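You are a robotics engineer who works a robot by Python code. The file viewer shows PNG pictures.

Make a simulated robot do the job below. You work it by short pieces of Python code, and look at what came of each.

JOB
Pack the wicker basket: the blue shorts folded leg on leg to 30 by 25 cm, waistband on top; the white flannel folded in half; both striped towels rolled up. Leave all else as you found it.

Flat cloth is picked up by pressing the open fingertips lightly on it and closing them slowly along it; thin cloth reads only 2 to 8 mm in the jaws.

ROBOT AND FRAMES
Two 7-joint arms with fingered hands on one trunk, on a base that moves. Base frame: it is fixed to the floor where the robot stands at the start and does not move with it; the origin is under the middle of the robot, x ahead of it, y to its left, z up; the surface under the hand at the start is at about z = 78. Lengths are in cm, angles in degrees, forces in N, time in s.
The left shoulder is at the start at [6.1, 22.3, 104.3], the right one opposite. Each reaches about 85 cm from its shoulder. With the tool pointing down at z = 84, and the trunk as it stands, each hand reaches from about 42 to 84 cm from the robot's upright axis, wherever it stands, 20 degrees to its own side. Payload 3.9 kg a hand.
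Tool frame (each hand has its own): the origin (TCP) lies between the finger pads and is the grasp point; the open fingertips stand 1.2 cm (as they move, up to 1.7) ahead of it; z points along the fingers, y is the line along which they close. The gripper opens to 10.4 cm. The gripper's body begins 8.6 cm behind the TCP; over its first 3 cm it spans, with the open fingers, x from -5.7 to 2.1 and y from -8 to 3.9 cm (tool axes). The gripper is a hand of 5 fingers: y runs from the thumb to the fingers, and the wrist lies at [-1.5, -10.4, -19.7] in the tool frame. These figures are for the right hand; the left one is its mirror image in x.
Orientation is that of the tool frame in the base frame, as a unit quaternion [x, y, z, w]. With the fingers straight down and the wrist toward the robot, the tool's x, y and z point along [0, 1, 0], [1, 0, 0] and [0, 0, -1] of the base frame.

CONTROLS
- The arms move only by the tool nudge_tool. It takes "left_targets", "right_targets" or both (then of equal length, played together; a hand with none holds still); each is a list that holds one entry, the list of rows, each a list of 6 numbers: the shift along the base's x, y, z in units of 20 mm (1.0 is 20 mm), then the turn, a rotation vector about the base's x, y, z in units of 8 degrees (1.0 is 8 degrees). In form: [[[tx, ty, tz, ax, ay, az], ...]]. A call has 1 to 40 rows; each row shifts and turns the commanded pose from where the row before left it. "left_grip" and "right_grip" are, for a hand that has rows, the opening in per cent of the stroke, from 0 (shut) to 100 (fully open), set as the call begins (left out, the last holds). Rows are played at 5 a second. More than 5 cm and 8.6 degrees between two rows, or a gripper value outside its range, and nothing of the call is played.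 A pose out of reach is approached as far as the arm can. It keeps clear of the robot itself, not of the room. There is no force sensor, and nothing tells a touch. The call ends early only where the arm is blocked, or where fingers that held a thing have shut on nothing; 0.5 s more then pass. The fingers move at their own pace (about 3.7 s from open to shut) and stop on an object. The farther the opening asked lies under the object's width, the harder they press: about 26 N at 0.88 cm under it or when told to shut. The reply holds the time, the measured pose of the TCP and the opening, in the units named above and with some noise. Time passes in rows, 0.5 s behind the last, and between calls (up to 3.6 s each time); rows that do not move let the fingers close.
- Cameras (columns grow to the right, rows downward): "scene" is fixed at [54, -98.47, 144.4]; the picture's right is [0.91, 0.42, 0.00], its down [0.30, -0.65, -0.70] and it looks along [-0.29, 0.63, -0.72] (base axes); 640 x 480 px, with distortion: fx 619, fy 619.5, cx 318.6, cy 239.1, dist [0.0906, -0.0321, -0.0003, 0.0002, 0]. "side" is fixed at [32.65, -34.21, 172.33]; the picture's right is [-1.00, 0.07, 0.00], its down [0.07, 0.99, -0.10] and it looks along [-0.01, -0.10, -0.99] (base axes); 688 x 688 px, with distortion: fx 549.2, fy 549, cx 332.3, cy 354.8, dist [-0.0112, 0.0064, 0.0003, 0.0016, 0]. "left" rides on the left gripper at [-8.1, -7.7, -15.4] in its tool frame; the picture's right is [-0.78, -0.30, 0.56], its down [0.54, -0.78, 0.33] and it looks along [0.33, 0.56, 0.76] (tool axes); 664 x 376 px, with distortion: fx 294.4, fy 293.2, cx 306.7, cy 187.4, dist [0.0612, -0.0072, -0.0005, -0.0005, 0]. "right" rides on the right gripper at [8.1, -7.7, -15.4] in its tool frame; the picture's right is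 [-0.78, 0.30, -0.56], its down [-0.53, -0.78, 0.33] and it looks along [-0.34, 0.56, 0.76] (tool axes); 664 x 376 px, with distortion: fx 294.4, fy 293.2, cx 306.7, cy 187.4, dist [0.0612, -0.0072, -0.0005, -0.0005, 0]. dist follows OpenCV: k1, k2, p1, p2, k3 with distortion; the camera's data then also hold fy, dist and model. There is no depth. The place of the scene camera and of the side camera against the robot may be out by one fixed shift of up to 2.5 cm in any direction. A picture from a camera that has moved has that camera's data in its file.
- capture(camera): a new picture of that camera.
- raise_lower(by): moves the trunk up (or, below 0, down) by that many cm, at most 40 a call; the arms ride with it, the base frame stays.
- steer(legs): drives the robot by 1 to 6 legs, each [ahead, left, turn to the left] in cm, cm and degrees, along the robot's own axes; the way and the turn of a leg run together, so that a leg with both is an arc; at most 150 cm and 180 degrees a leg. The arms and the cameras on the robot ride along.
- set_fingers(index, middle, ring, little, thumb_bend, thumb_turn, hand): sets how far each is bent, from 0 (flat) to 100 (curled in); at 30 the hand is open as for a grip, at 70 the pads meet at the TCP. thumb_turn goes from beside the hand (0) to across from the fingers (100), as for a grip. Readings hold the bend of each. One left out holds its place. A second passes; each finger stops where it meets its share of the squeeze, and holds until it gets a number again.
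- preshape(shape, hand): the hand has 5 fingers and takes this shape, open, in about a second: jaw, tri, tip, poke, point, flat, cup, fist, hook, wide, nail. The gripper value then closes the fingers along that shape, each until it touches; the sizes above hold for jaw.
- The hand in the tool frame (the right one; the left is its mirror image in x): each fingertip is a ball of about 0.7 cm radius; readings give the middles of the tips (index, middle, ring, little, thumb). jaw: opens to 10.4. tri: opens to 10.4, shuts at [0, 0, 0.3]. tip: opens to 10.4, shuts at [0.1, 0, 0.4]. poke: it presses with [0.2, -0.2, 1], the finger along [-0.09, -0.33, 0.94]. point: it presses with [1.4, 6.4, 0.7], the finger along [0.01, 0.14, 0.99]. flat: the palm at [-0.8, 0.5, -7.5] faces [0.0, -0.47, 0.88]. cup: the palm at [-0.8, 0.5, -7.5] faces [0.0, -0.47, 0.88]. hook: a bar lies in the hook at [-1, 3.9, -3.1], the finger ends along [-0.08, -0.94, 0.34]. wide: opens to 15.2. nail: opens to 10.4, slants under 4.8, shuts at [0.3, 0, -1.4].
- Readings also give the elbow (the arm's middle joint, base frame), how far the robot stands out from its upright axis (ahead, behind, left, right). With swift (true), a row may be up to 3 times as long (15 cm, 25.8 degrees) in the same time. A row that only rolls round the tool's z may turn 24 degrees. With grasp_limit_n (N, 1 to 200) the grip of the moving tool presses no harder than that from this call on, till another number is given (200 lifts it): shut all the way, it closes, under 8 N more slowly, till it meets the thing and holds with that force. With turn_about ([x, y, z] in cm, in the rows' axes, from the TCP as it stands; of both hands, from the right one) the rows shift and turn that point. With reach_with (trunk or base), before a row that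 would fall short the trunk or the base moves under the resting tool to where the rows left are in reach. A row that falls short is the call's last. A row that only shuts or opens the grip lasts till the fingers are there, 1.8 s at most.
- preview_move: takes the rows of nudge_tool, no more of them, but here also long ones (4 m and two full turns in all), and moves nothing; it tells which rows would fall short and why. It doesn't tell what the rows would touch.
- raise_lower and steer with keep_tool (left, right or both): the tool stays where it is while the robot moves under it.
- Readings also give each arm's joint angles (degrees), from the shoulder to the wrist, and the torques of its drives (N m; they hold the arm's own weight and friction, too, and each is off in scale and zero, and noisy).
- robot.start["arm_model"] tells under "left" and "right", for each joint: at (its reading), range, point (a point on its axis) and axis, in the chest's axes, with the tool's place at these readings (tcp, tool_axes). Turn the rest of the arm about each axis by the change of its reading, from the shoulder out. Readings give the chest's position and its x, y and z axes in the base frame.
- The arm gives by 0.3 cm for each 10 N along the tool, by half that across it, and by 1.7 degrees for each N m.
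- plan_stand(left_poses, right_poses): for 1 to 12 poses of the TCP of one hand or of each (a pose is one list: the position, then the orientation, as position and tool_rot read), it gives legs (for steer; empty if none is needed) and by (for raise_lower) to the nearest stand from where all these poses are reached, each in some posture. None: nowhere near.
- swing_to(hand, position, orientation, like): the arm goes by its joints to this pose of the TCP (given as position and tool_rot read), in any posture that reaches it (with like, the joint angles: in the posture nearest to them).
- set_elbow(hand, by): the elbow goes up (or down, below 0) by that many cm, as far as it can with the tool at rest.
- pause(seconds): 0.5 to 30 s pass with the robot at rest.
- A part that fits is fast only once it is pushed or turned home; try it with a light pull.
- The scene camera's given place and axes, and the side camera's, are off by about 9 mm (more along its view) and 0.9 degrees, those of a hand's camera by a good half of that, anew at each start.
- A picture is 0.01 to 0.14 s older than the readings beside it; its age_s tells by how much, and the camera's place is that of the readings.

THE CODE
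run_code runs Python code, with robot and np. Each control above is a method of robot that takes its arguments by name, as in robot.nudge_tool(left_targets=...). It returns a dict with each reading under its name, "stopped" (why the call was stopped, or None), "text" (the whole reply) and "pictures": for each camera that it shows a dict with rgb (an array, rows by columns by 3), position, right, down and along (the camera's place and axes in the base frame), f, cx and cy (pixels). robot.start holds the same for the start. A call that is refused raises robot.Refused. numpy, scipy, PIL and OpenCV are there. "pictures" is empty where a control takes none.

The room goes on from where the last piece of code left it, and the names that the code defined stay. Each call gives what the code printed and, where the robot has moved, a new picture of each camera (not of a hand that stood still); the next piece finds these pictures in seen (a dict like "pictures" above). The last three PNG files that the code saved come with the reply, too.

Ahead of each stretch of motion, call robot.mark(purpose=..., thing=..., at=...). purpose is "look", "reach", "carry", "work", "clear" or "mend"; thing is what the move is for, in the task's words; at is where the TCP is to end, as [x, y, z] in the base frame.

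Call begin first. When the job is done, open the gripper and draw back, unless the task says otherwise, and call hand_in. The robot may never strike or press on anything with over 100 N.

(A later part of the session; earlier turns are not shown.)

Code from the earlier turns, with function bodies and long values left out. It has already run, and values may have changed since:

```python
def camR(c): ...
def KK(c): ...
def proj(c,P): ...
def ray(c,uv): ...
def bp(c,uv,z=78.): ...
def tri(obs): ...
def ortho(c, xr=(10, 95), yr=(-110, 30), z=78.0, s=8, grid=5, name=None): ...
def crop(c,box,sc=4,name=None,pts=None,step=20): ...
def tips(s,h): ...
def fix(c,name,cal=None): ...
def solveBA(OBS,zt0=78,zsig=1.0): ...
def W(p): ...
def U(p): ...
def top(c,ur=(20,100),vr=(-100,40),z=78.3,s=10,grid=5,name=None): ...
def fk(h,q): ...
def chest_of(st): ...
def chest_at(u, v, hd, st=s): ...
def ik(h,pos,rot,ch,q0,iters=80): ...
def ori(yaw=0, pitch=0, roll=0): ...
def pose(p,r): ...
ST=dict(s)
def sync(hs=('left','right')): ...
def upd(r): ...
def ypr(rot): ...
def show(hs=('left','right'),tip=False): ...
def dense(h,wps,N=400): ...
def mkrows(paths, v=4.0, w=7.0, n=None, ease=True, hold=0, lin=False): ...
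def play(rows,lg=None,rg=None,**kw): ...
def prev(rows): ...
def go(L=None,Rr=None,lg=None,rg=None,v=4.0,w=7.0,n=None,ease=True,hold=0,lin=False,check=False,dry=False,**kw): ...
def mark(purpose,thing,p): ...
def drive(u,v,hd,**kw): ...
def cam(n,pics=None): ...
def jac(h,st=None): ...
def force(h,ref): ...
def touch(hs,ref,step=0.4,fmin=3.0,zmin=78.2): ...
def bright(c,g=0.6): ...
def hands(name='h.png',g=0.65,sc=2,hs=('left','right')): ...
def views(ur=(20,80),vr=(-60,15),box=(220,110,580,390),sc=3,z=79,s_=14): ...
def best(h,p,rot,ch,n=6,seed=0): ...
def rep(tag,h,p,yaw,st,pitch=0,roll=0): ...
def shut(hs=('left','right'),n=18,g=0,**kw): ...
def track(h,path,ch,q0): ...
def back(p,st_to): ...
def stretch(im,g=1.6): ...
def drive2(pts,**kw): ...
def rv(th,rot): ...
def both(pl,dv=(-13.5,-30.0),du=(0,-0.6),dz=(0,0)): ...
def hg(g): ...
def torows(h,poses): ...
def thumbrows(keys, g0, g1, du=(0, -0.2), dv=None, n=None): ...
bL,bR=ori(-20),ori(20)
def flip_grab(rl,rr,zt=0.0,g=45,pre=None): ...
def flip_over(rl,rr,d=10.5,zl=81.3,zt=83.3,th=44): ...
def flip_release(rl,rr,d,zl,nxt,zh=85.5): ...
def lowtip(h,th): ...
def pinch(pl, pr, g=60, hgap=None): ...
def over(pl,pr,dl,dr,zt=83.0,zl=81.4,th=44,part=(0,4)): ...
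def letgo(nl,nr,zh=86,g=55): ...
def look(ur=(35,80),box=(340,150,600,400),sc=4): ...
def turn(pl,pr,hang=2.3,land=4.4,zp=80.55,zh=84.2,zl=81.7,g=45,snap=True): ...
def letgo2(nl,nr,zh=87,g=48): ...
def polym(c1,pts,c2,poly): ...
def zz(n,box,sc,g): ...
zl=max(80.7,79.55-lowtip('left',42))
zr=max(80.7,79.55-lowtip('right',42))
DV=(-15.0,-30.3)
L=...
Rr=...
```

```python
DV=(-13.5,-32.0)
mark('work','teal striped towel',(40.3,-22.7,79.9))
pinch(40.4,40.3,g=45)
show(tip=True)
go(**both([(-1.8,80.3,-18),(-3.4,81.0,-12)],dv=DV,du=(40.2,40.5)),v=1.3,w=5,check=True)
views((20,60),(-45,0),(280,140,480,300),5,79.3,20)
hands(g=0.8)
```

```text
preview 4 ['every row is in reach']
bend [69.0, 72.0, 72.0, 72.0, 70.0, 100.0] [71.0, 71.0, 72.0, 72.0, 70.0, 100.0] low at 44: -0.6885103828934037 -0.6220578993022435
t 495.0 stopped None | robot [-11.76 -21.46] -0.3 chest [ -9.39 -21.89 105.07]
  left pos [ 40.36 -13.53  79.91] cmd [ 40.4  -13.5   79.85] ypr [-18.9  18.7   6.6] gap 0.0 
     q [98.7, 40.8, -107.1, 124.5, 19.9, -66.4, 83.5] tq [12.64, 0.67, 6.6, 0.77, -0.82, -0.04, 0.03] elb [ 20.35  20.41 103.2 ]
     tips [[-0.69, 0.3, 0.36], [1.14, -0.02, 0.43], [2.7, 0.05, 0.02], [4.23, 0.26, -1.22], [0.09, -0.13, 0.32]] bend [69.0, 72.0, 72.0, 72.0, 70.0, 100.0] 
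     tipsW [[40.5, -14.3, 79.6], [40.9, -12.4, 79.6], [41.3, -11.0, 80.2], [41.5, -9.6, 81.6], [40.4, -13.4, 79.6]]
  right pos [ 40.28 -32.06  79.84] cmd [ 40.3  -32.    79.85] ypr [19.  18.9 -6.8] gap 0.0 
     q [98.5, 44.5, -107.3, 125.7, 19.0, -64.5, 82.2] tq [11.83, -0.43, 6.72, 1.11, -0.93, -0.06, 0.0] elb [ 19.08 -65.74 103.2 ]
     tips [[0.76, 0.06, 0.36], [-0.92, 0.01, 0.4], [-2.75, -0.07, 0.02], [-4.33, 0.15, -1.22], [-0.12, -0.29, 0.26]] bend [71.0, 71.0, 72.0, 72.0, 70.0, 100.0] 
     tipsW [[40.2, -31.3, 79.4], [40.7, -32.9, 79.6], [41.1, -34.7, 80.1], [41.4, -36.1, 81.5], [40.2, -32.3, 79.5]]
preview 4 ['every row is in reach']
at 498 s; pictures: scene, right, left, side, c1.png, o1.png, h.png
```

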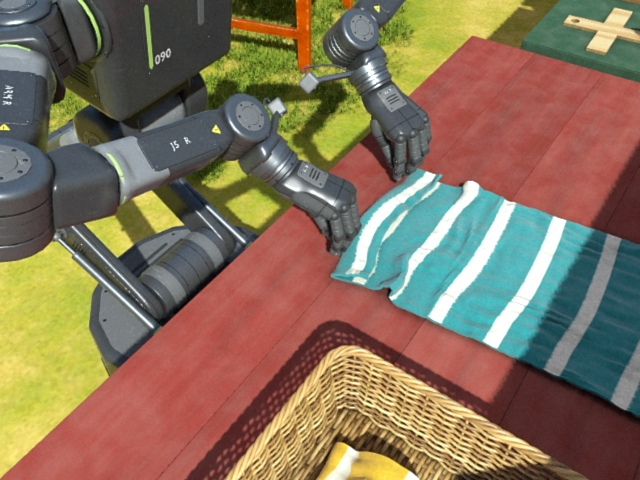

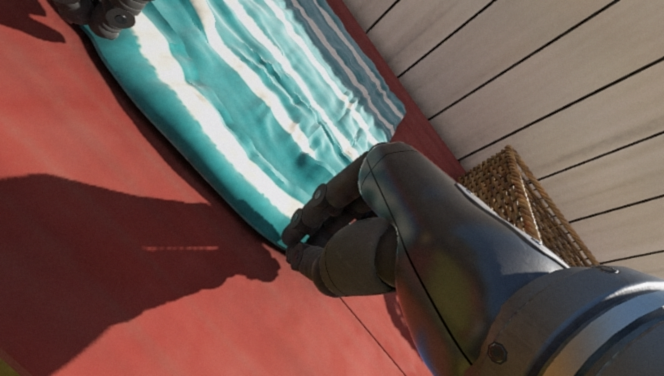

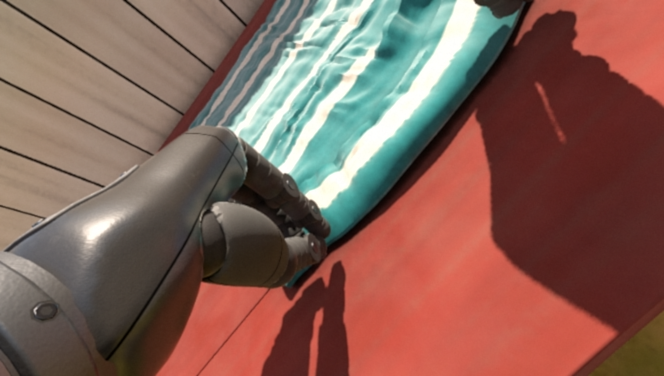

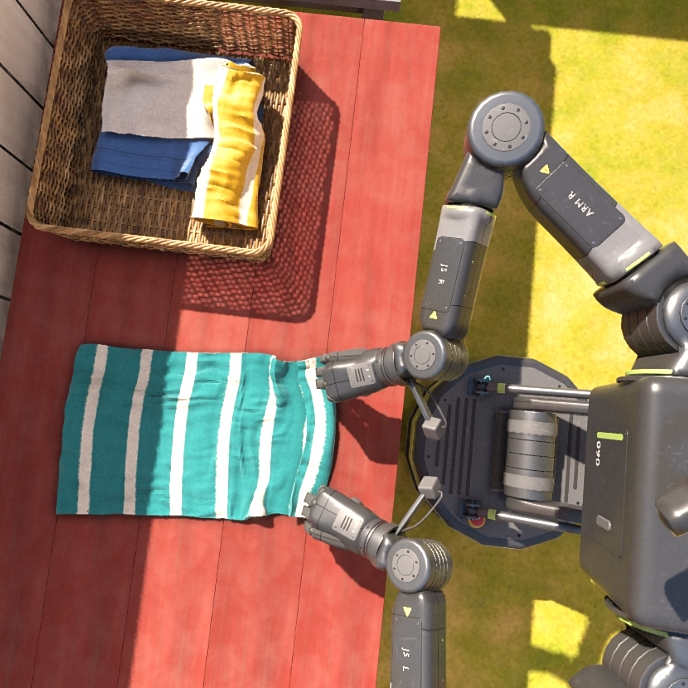

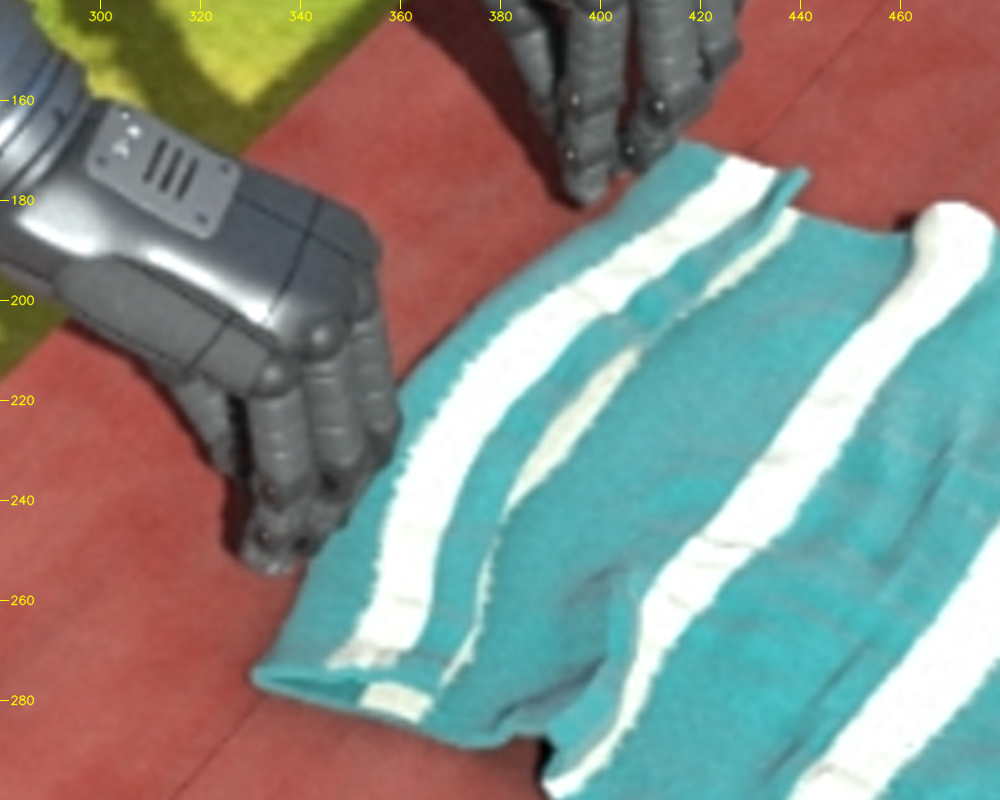

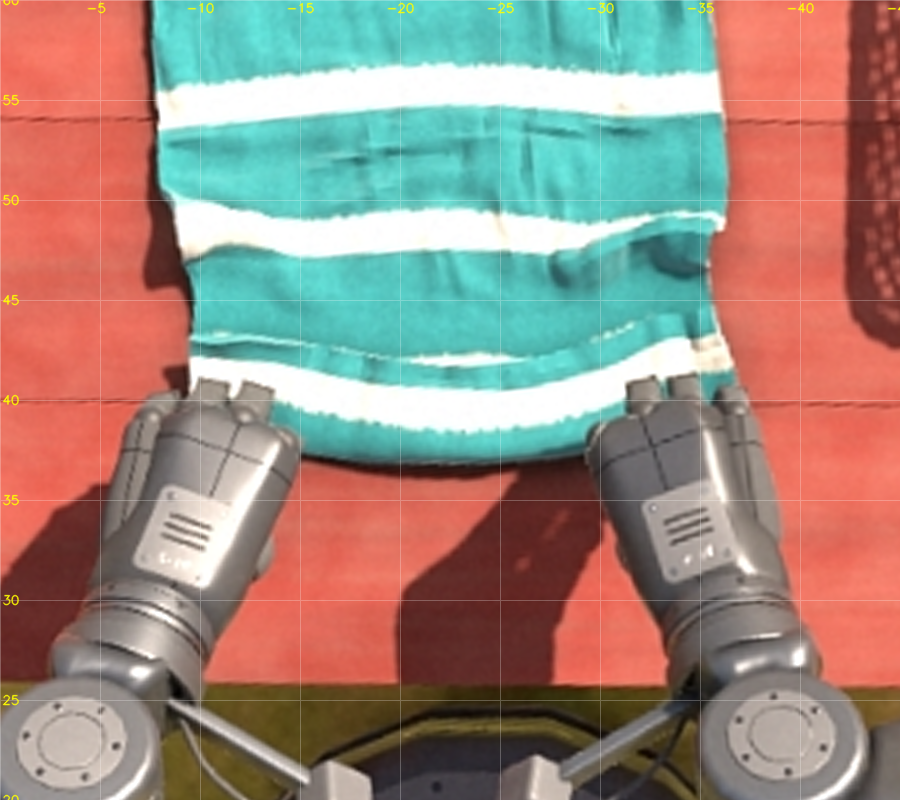

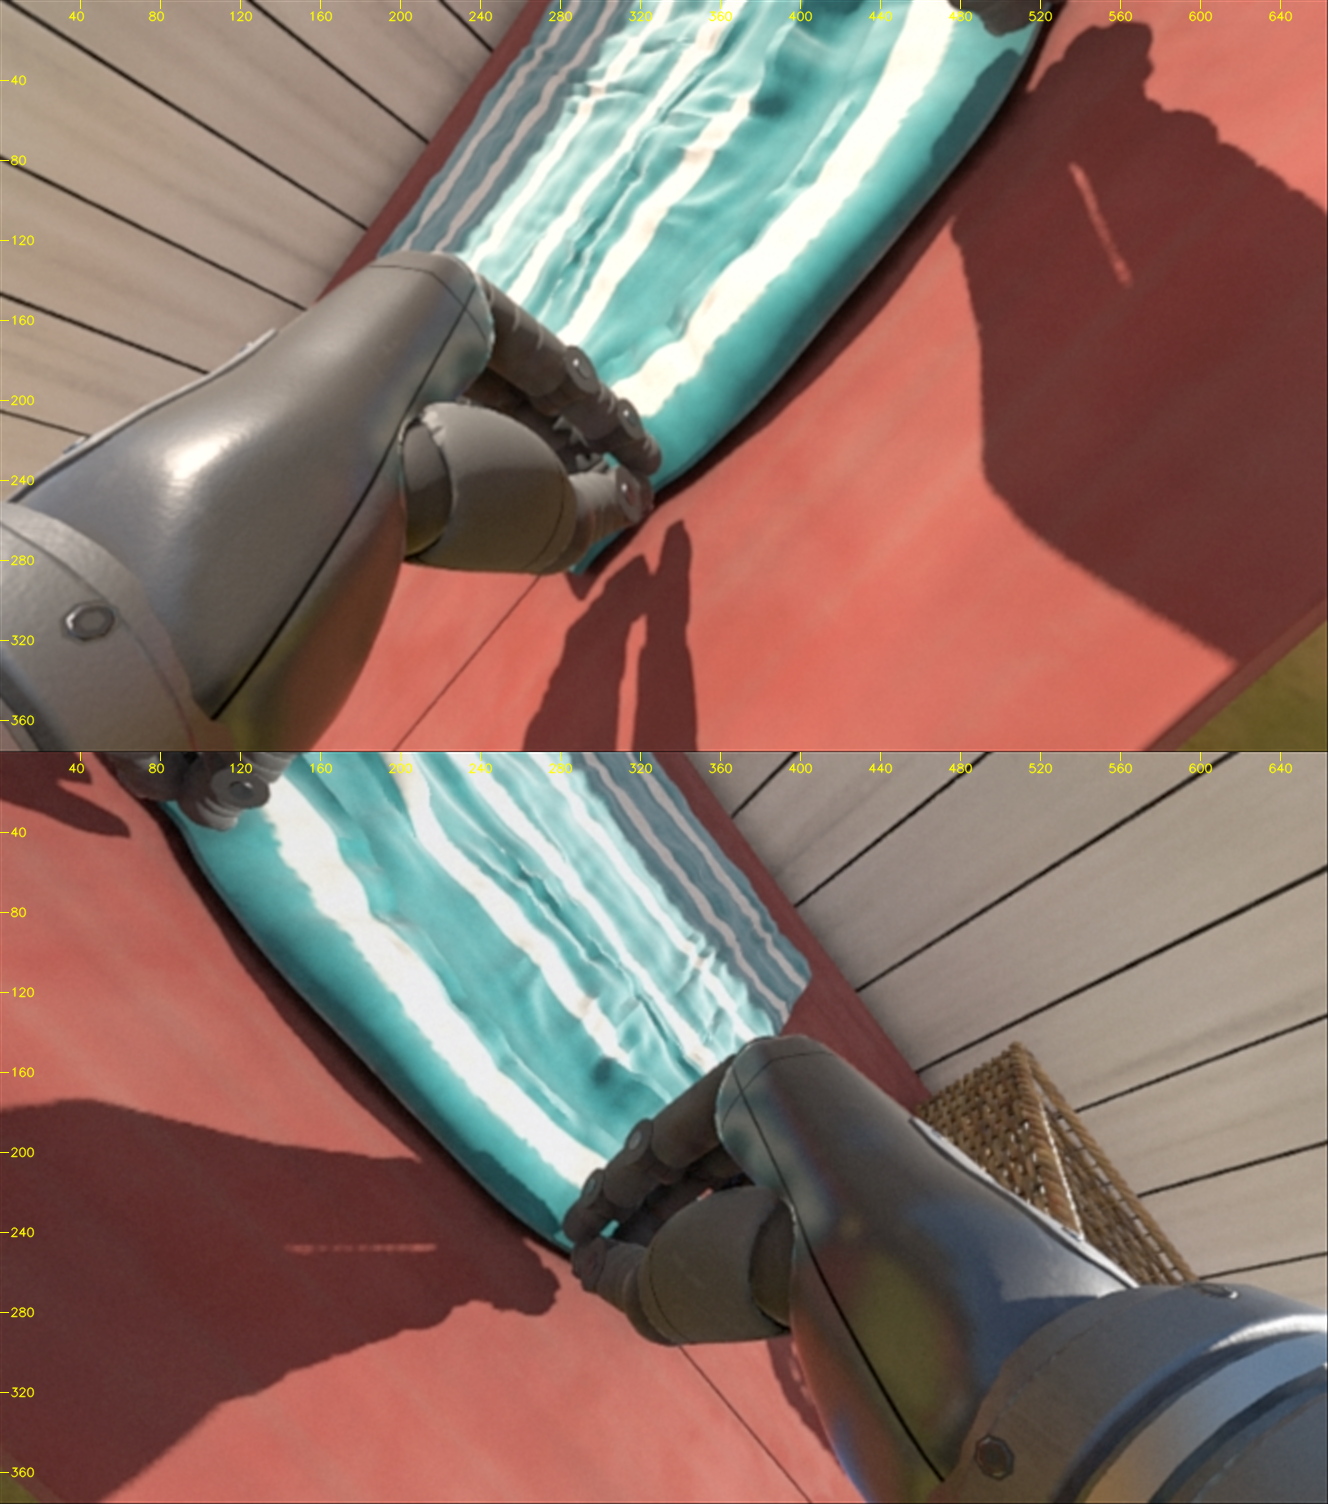

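```python
mark('mend','teal striped towel',(38.8,-22.7,79.4))
du=(38.6,39.0)
go(**both([(-0.8,81.3,-11),(0,80.9,-10),(0,79.4,-10)],dv=DV,du=du),lg=42,rg=42,n=9,check=True)
print(U(ST['left_position']),U(ST['right_position']),ST['left_finger_gap'])
go(**both([(0.2,79.3,-10)],dv=DV,du=du),lg=0,rg=0,n=9,ease=False,hold=2)
show(tip=True)
go(**both([(-0.6,80.4,-9),(-0.9,81.6,-4)],dv=DV,du=du),v=1.2,w=5,check=True)
views((20,60),(-45,0),(280,140,480,300),5,79.3,20)
hands(g=0.8)
```

```text
preview 9 ['every row is in reach']
[ 38.54 -13.54  79.78] [ 38.9  -32.02  79.71] 4.4
t 504.9 stopped None | robot [-11.76 -21.46] -0.3 chest [ -9.54 -21.91 105.07]
  left pos [ 38.78 -13.68  79.76] cmd [ 38.8 -13.5  79.3] ypr [-19.9  10.    3.6] gap 0.0 
     q [101.2, 40.7, -105.3, 123.0, 34.5, -64.1, 78.4] tq [9.97, 0.91, 3.33, -0.03, 0.09, -0.68, -0.14] elb [ 20.47  20.33 104.4 ]
     tips [[-0.74, 0.34, 0.47], [1.44, 0.42, 0.51], [2.71, -0.09, 0.14], [4.28, 0.25, -1.26], [0.32, -0.9, 0.32]] bend [67.0, 70.0, 72.0, 72.0, 70.0, 100.0] 
     tipsW [[38.9, -14.5, 79.3], [39.7, -12.5, 79.4], [39.6, -11.1, 79.8], [40.2, -9.8, 81.3], [38.1, -13.1, 79.3]]
  right pos [ 39.14 -31.95  79.73] cmd [ 39.2 -32.   79.3] ypr [19.8  9.8 -3.4] gap 0.0 
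     q [101.9, 44.0, -106.2, 123.2, 34.9, -61.7, 76.7] tq [10.06, -0.15, 4.55, 0.31, -0.25, -0.29, -0.09] elb [ 19.34 -65.48 104.6 ]
     tips [[0.64, 0.68, 0.54], [-0.77, 0.62, 0.51], [-2.86, 0.03, -0.01], [-4.23, 0.21, -1.27], [0.12, -1.24, 0.36]] bend [68.0, 70.0, 72.0, 72.0, 67.0, 100.0] 
     tipsW [[39.6, -31.1, 79.3], [40.1, -32.5, 79.4], [40.1, -34.6, 79.9], [40.5, -35.9, 81.3], [38.0, -32.3, 79.2]]
preview 3 ['every row is in reach']
at 506 s; pictures: scene, right, left, side, c1.png, o1.png, h.png
```

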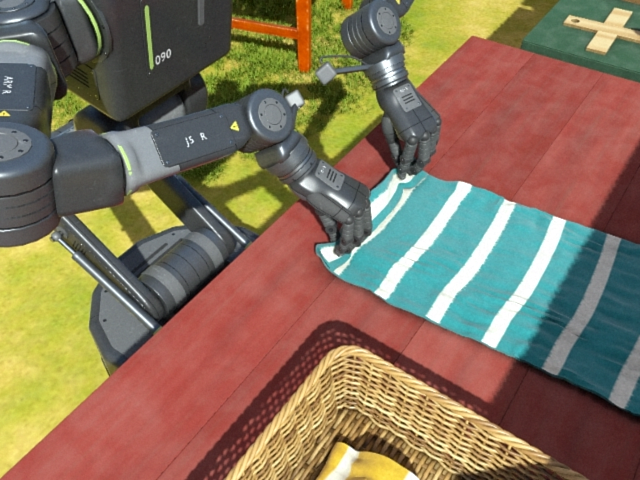

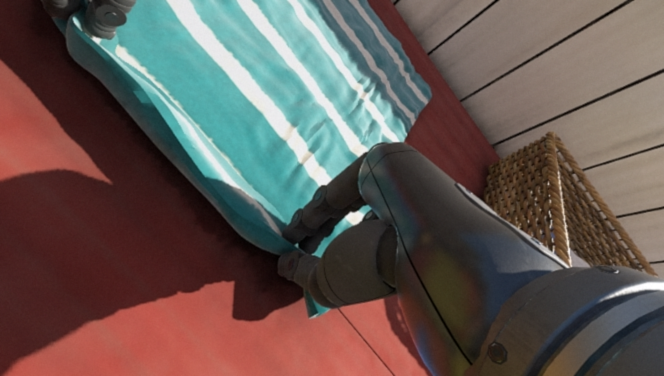

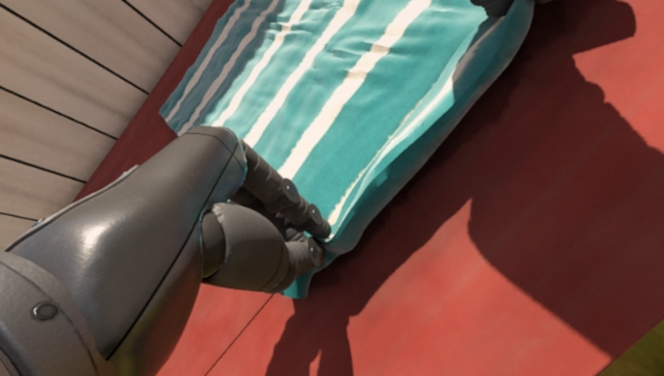

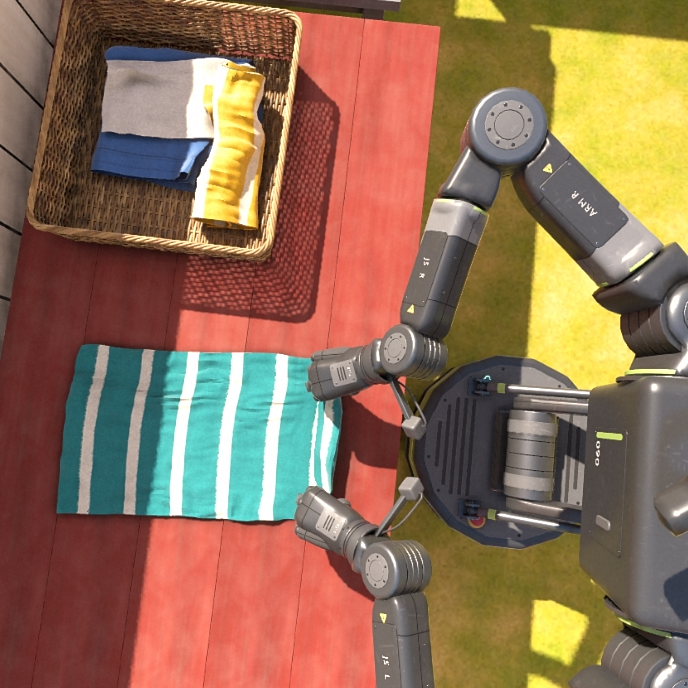

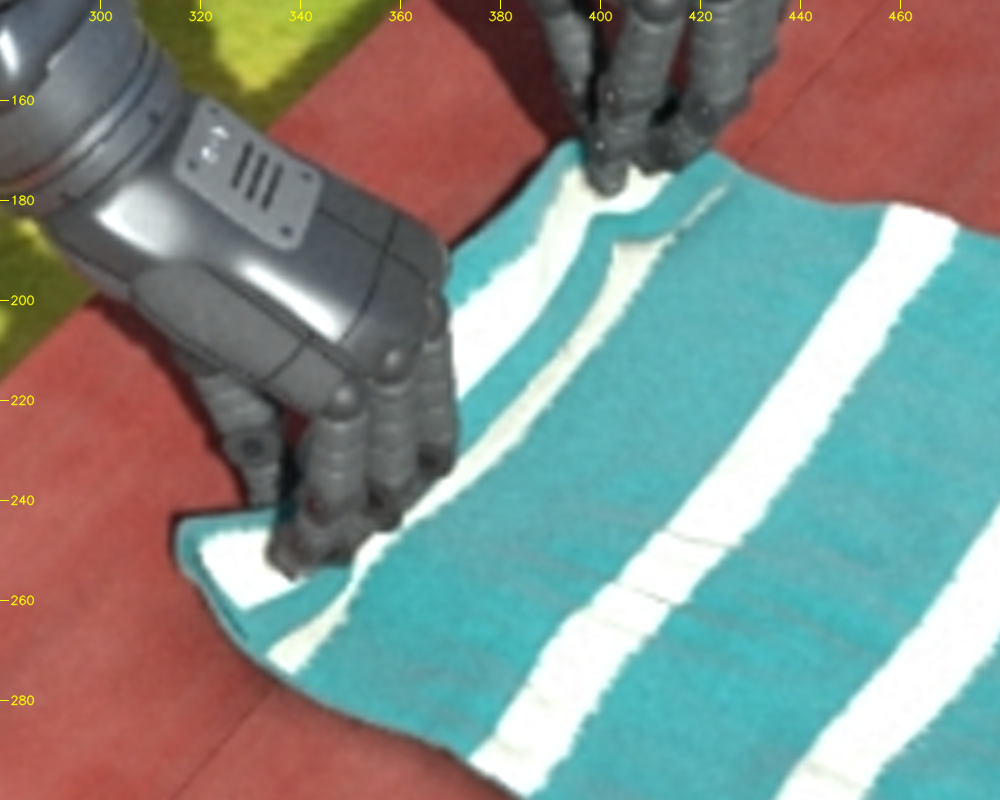

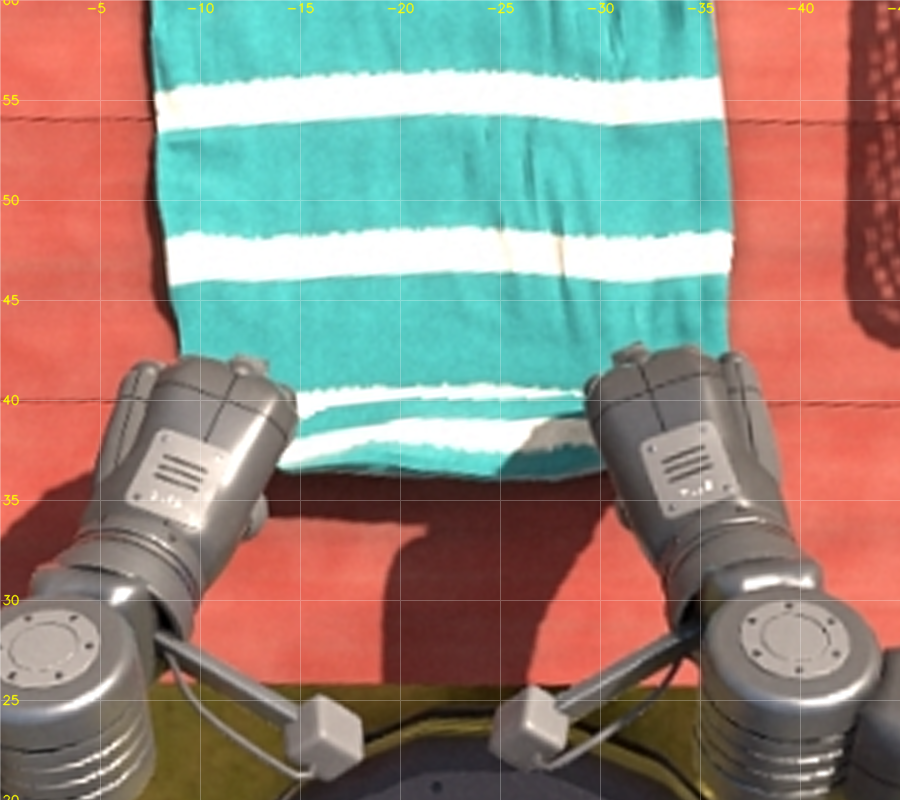

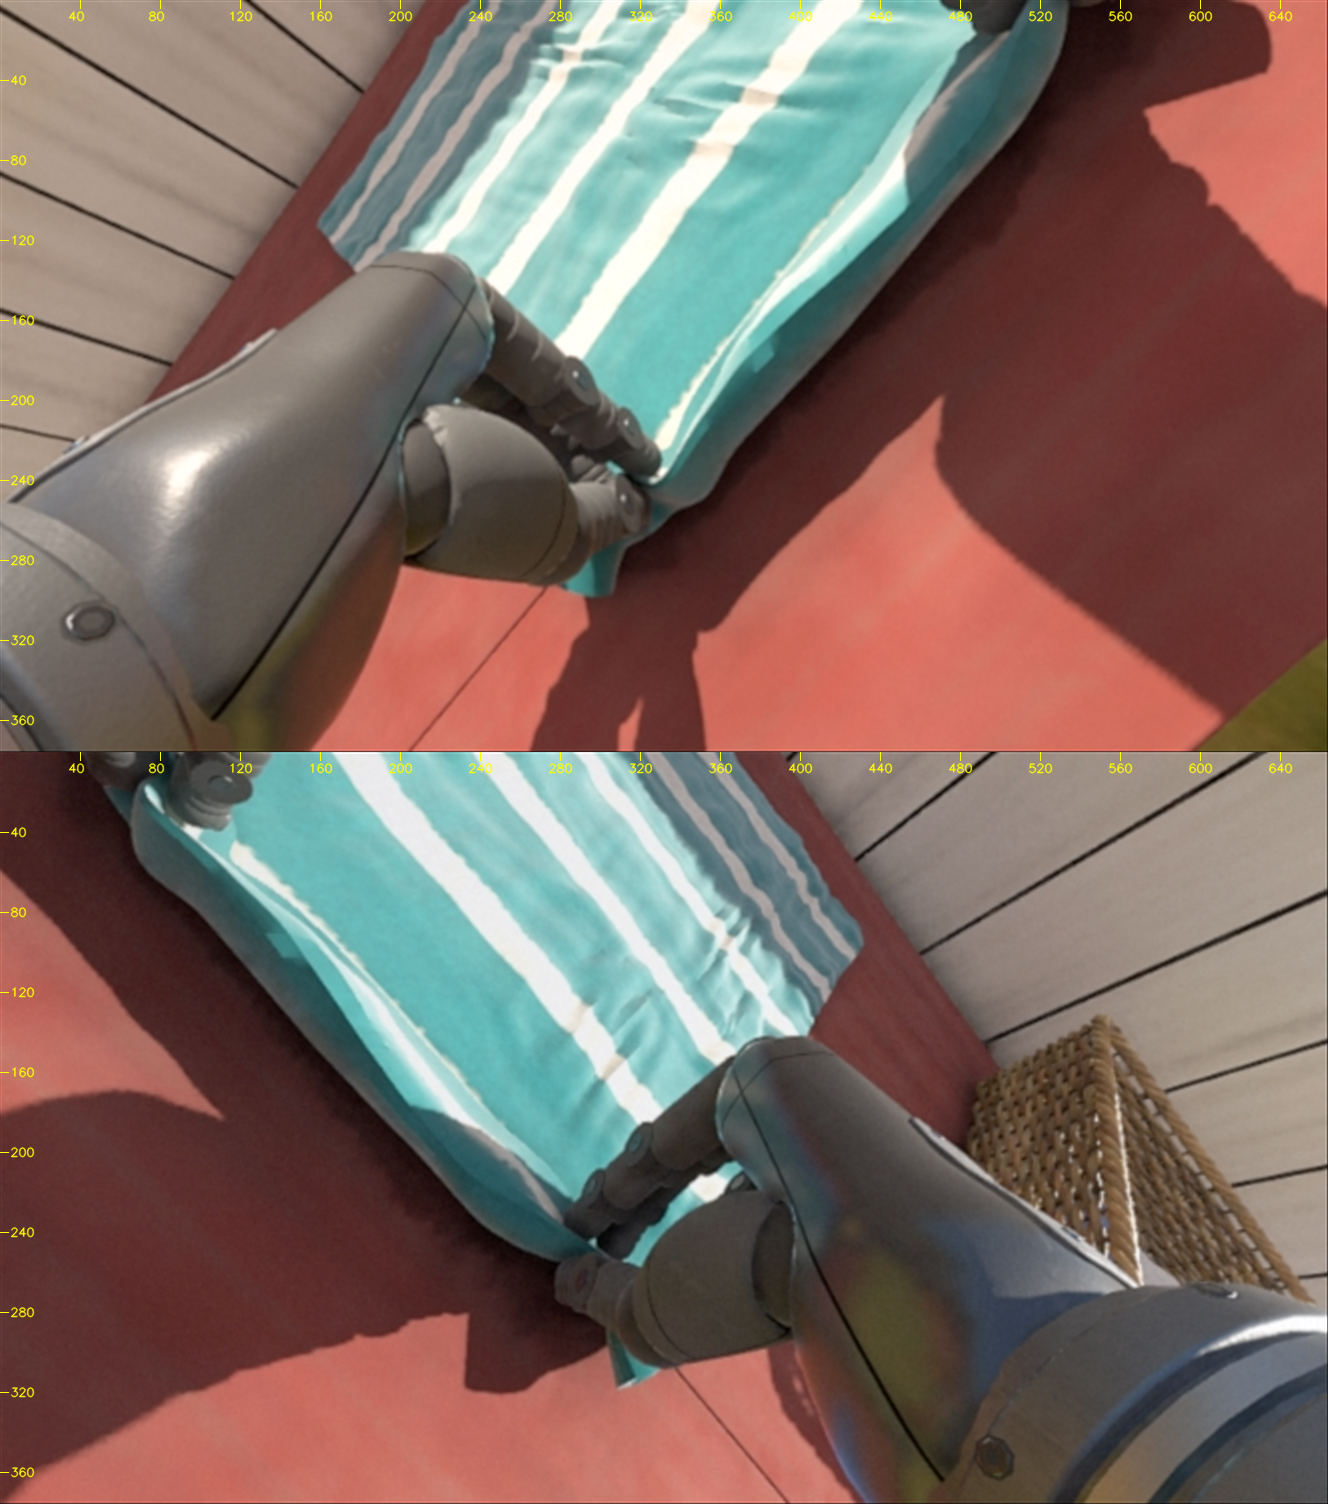

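```python
mark('work','teal striped towel',(44.8,-22.7,81.1))
print(lowtip('left',44),lowtip('right',44))
du=(-0.3,0.2)
go(**both([(39.7,82.3,12),(42.4,82.3,30),(44.8,81.1,44)],dv=DV,du=du),v=1.8,w=6,check=True)
views((25,65),(-45,0),(300,140,500,300),5,79.5,20)
hands(g=0.8)
```

```text
-0.9854524238190009 -0.9545199215575585
preview 10 ['every row is in reach']
at 509 s; pictures: scene, right, left, side, c1.png, o1.png, h.png
```

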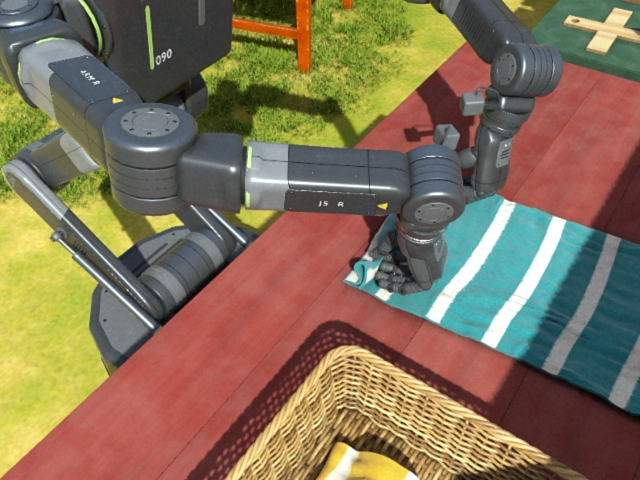

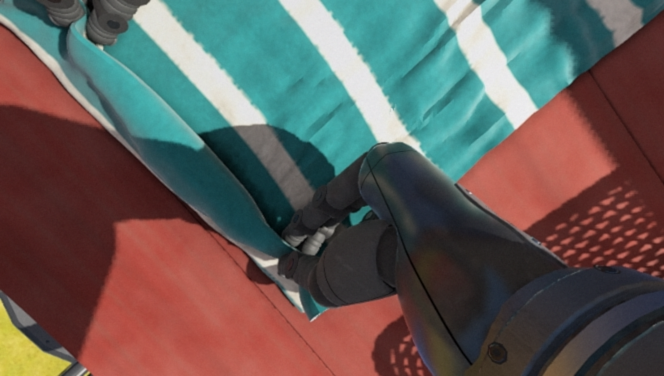

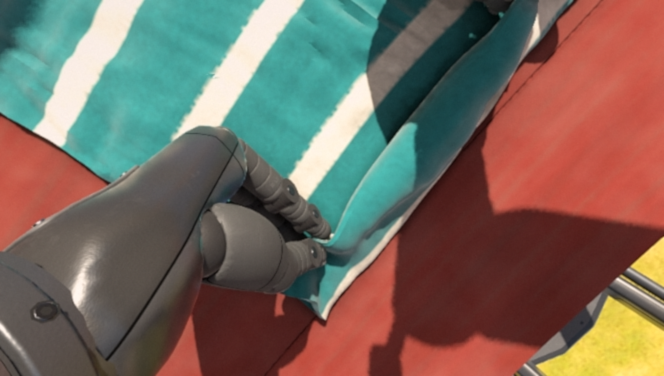

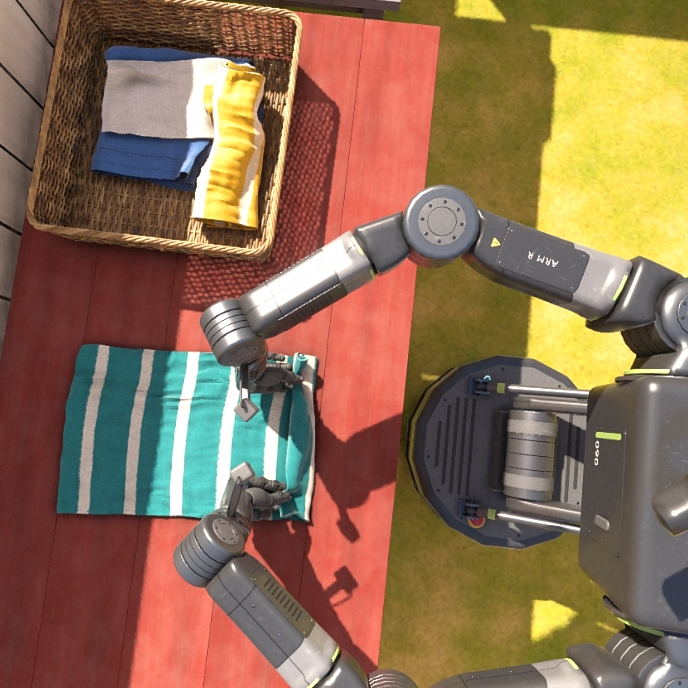

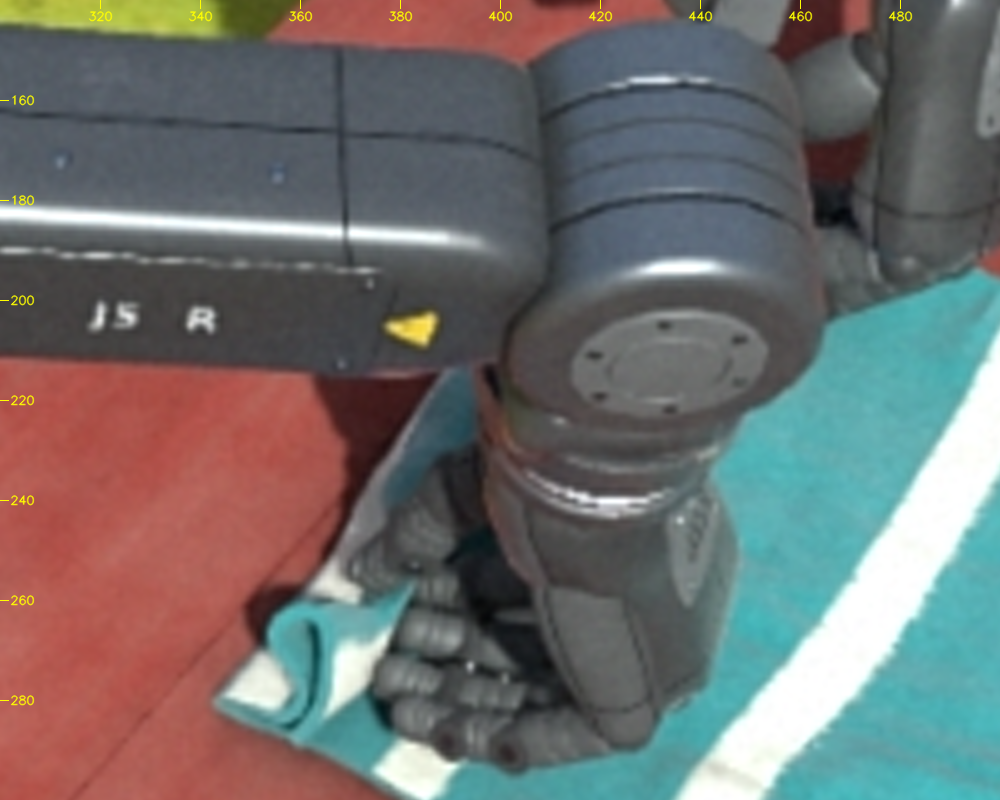

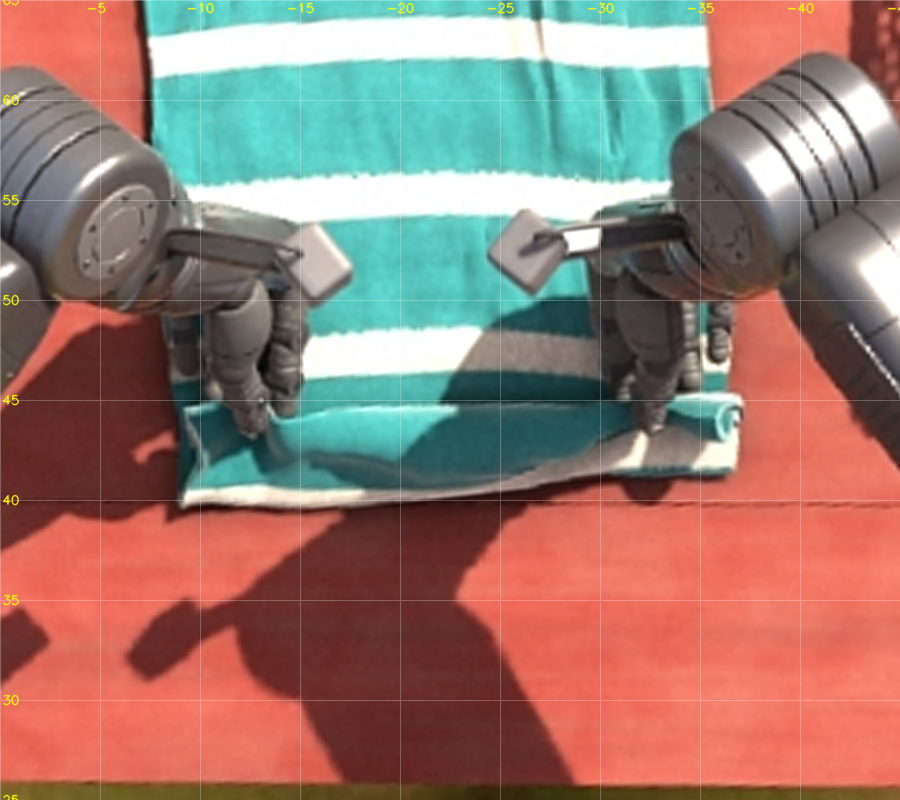

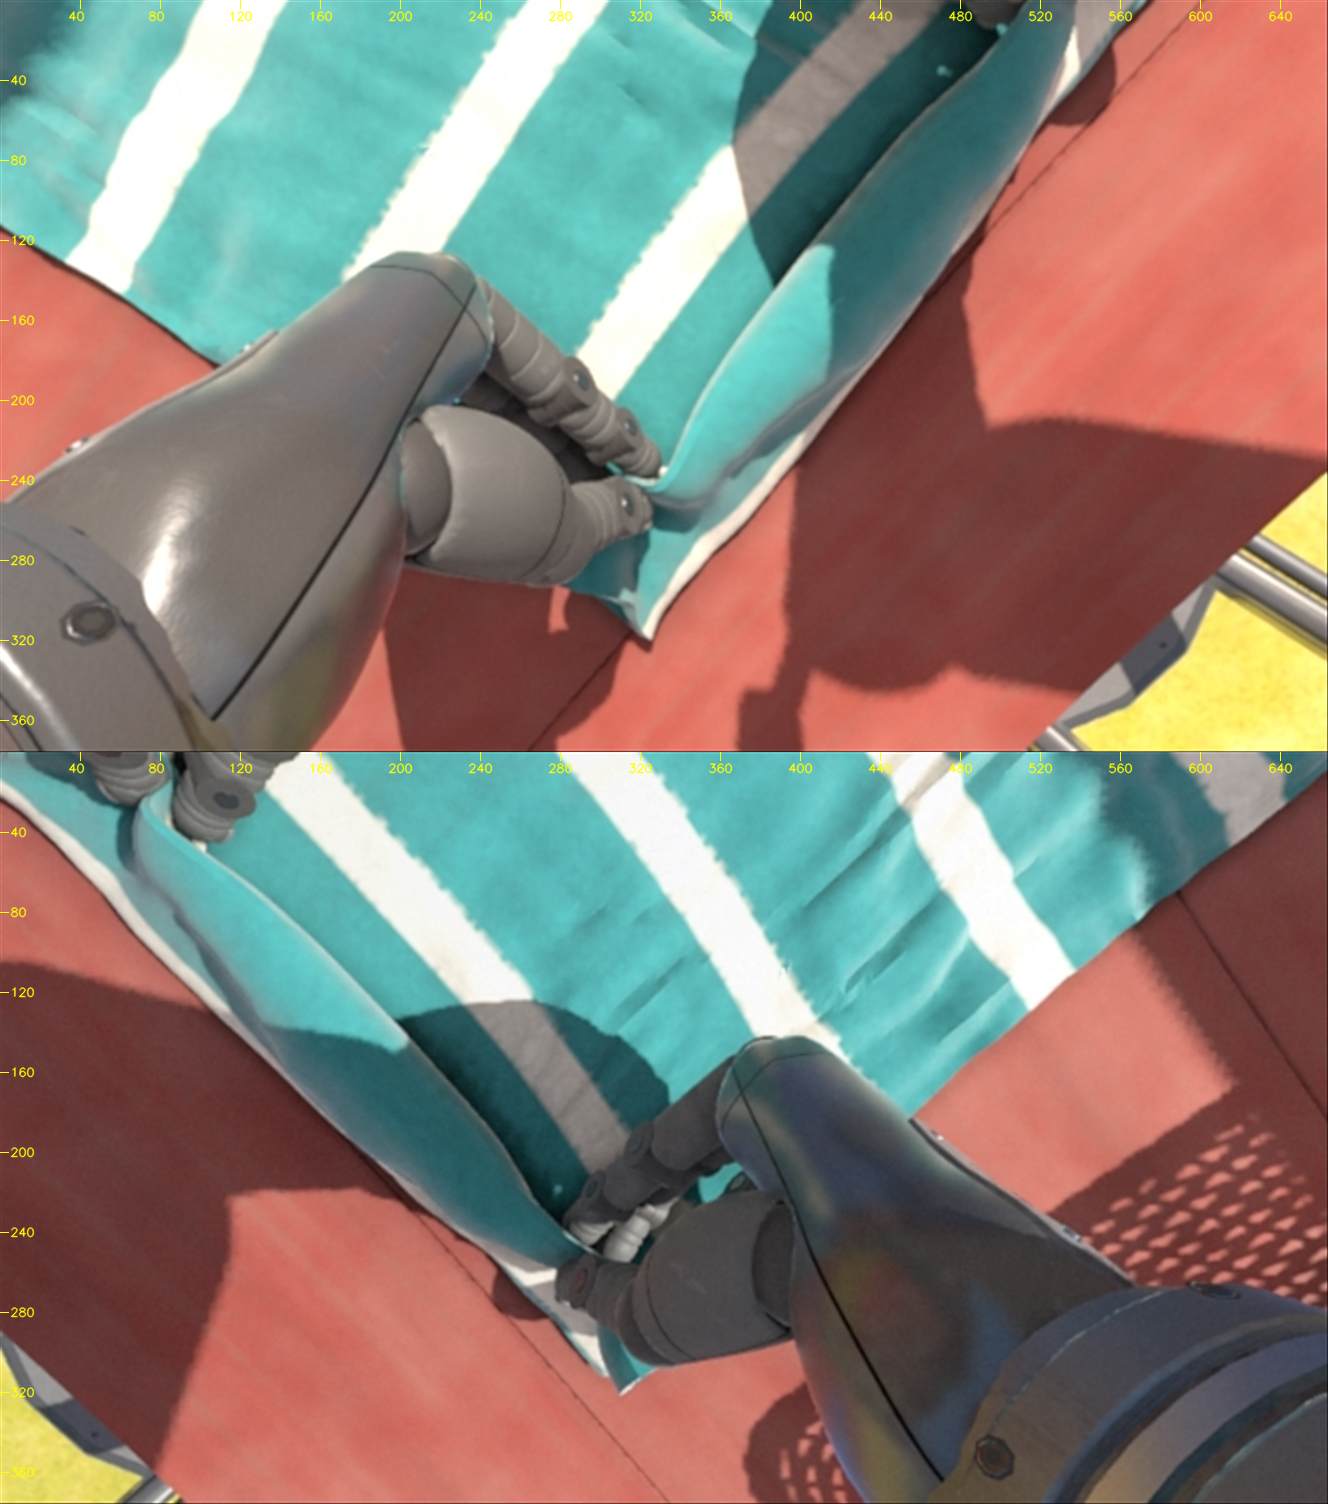

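```python
mark('clear','teal striped towel',(42,-22.7,85.5))
du=(-0.3,0.2)
go(**both([(45.2,81.4,38),(46.0,81.5,26),(47.3,81.4,12),(48.6,81.4,0),(48.3,83.8,-6),(42,85.5,-10)],dv=DV,du=du),lg=42,rg=42,v=1.5,w=6.5,check=True)
views((25,65),(-45,0),(300,140,500,320),5,79.5,20)
hands(g=0.8)
```

```text
preview 15 ['every row is in reach']
at 512 s; pictures: scene, right, left, side, c1.png, o1.png, h.png
```

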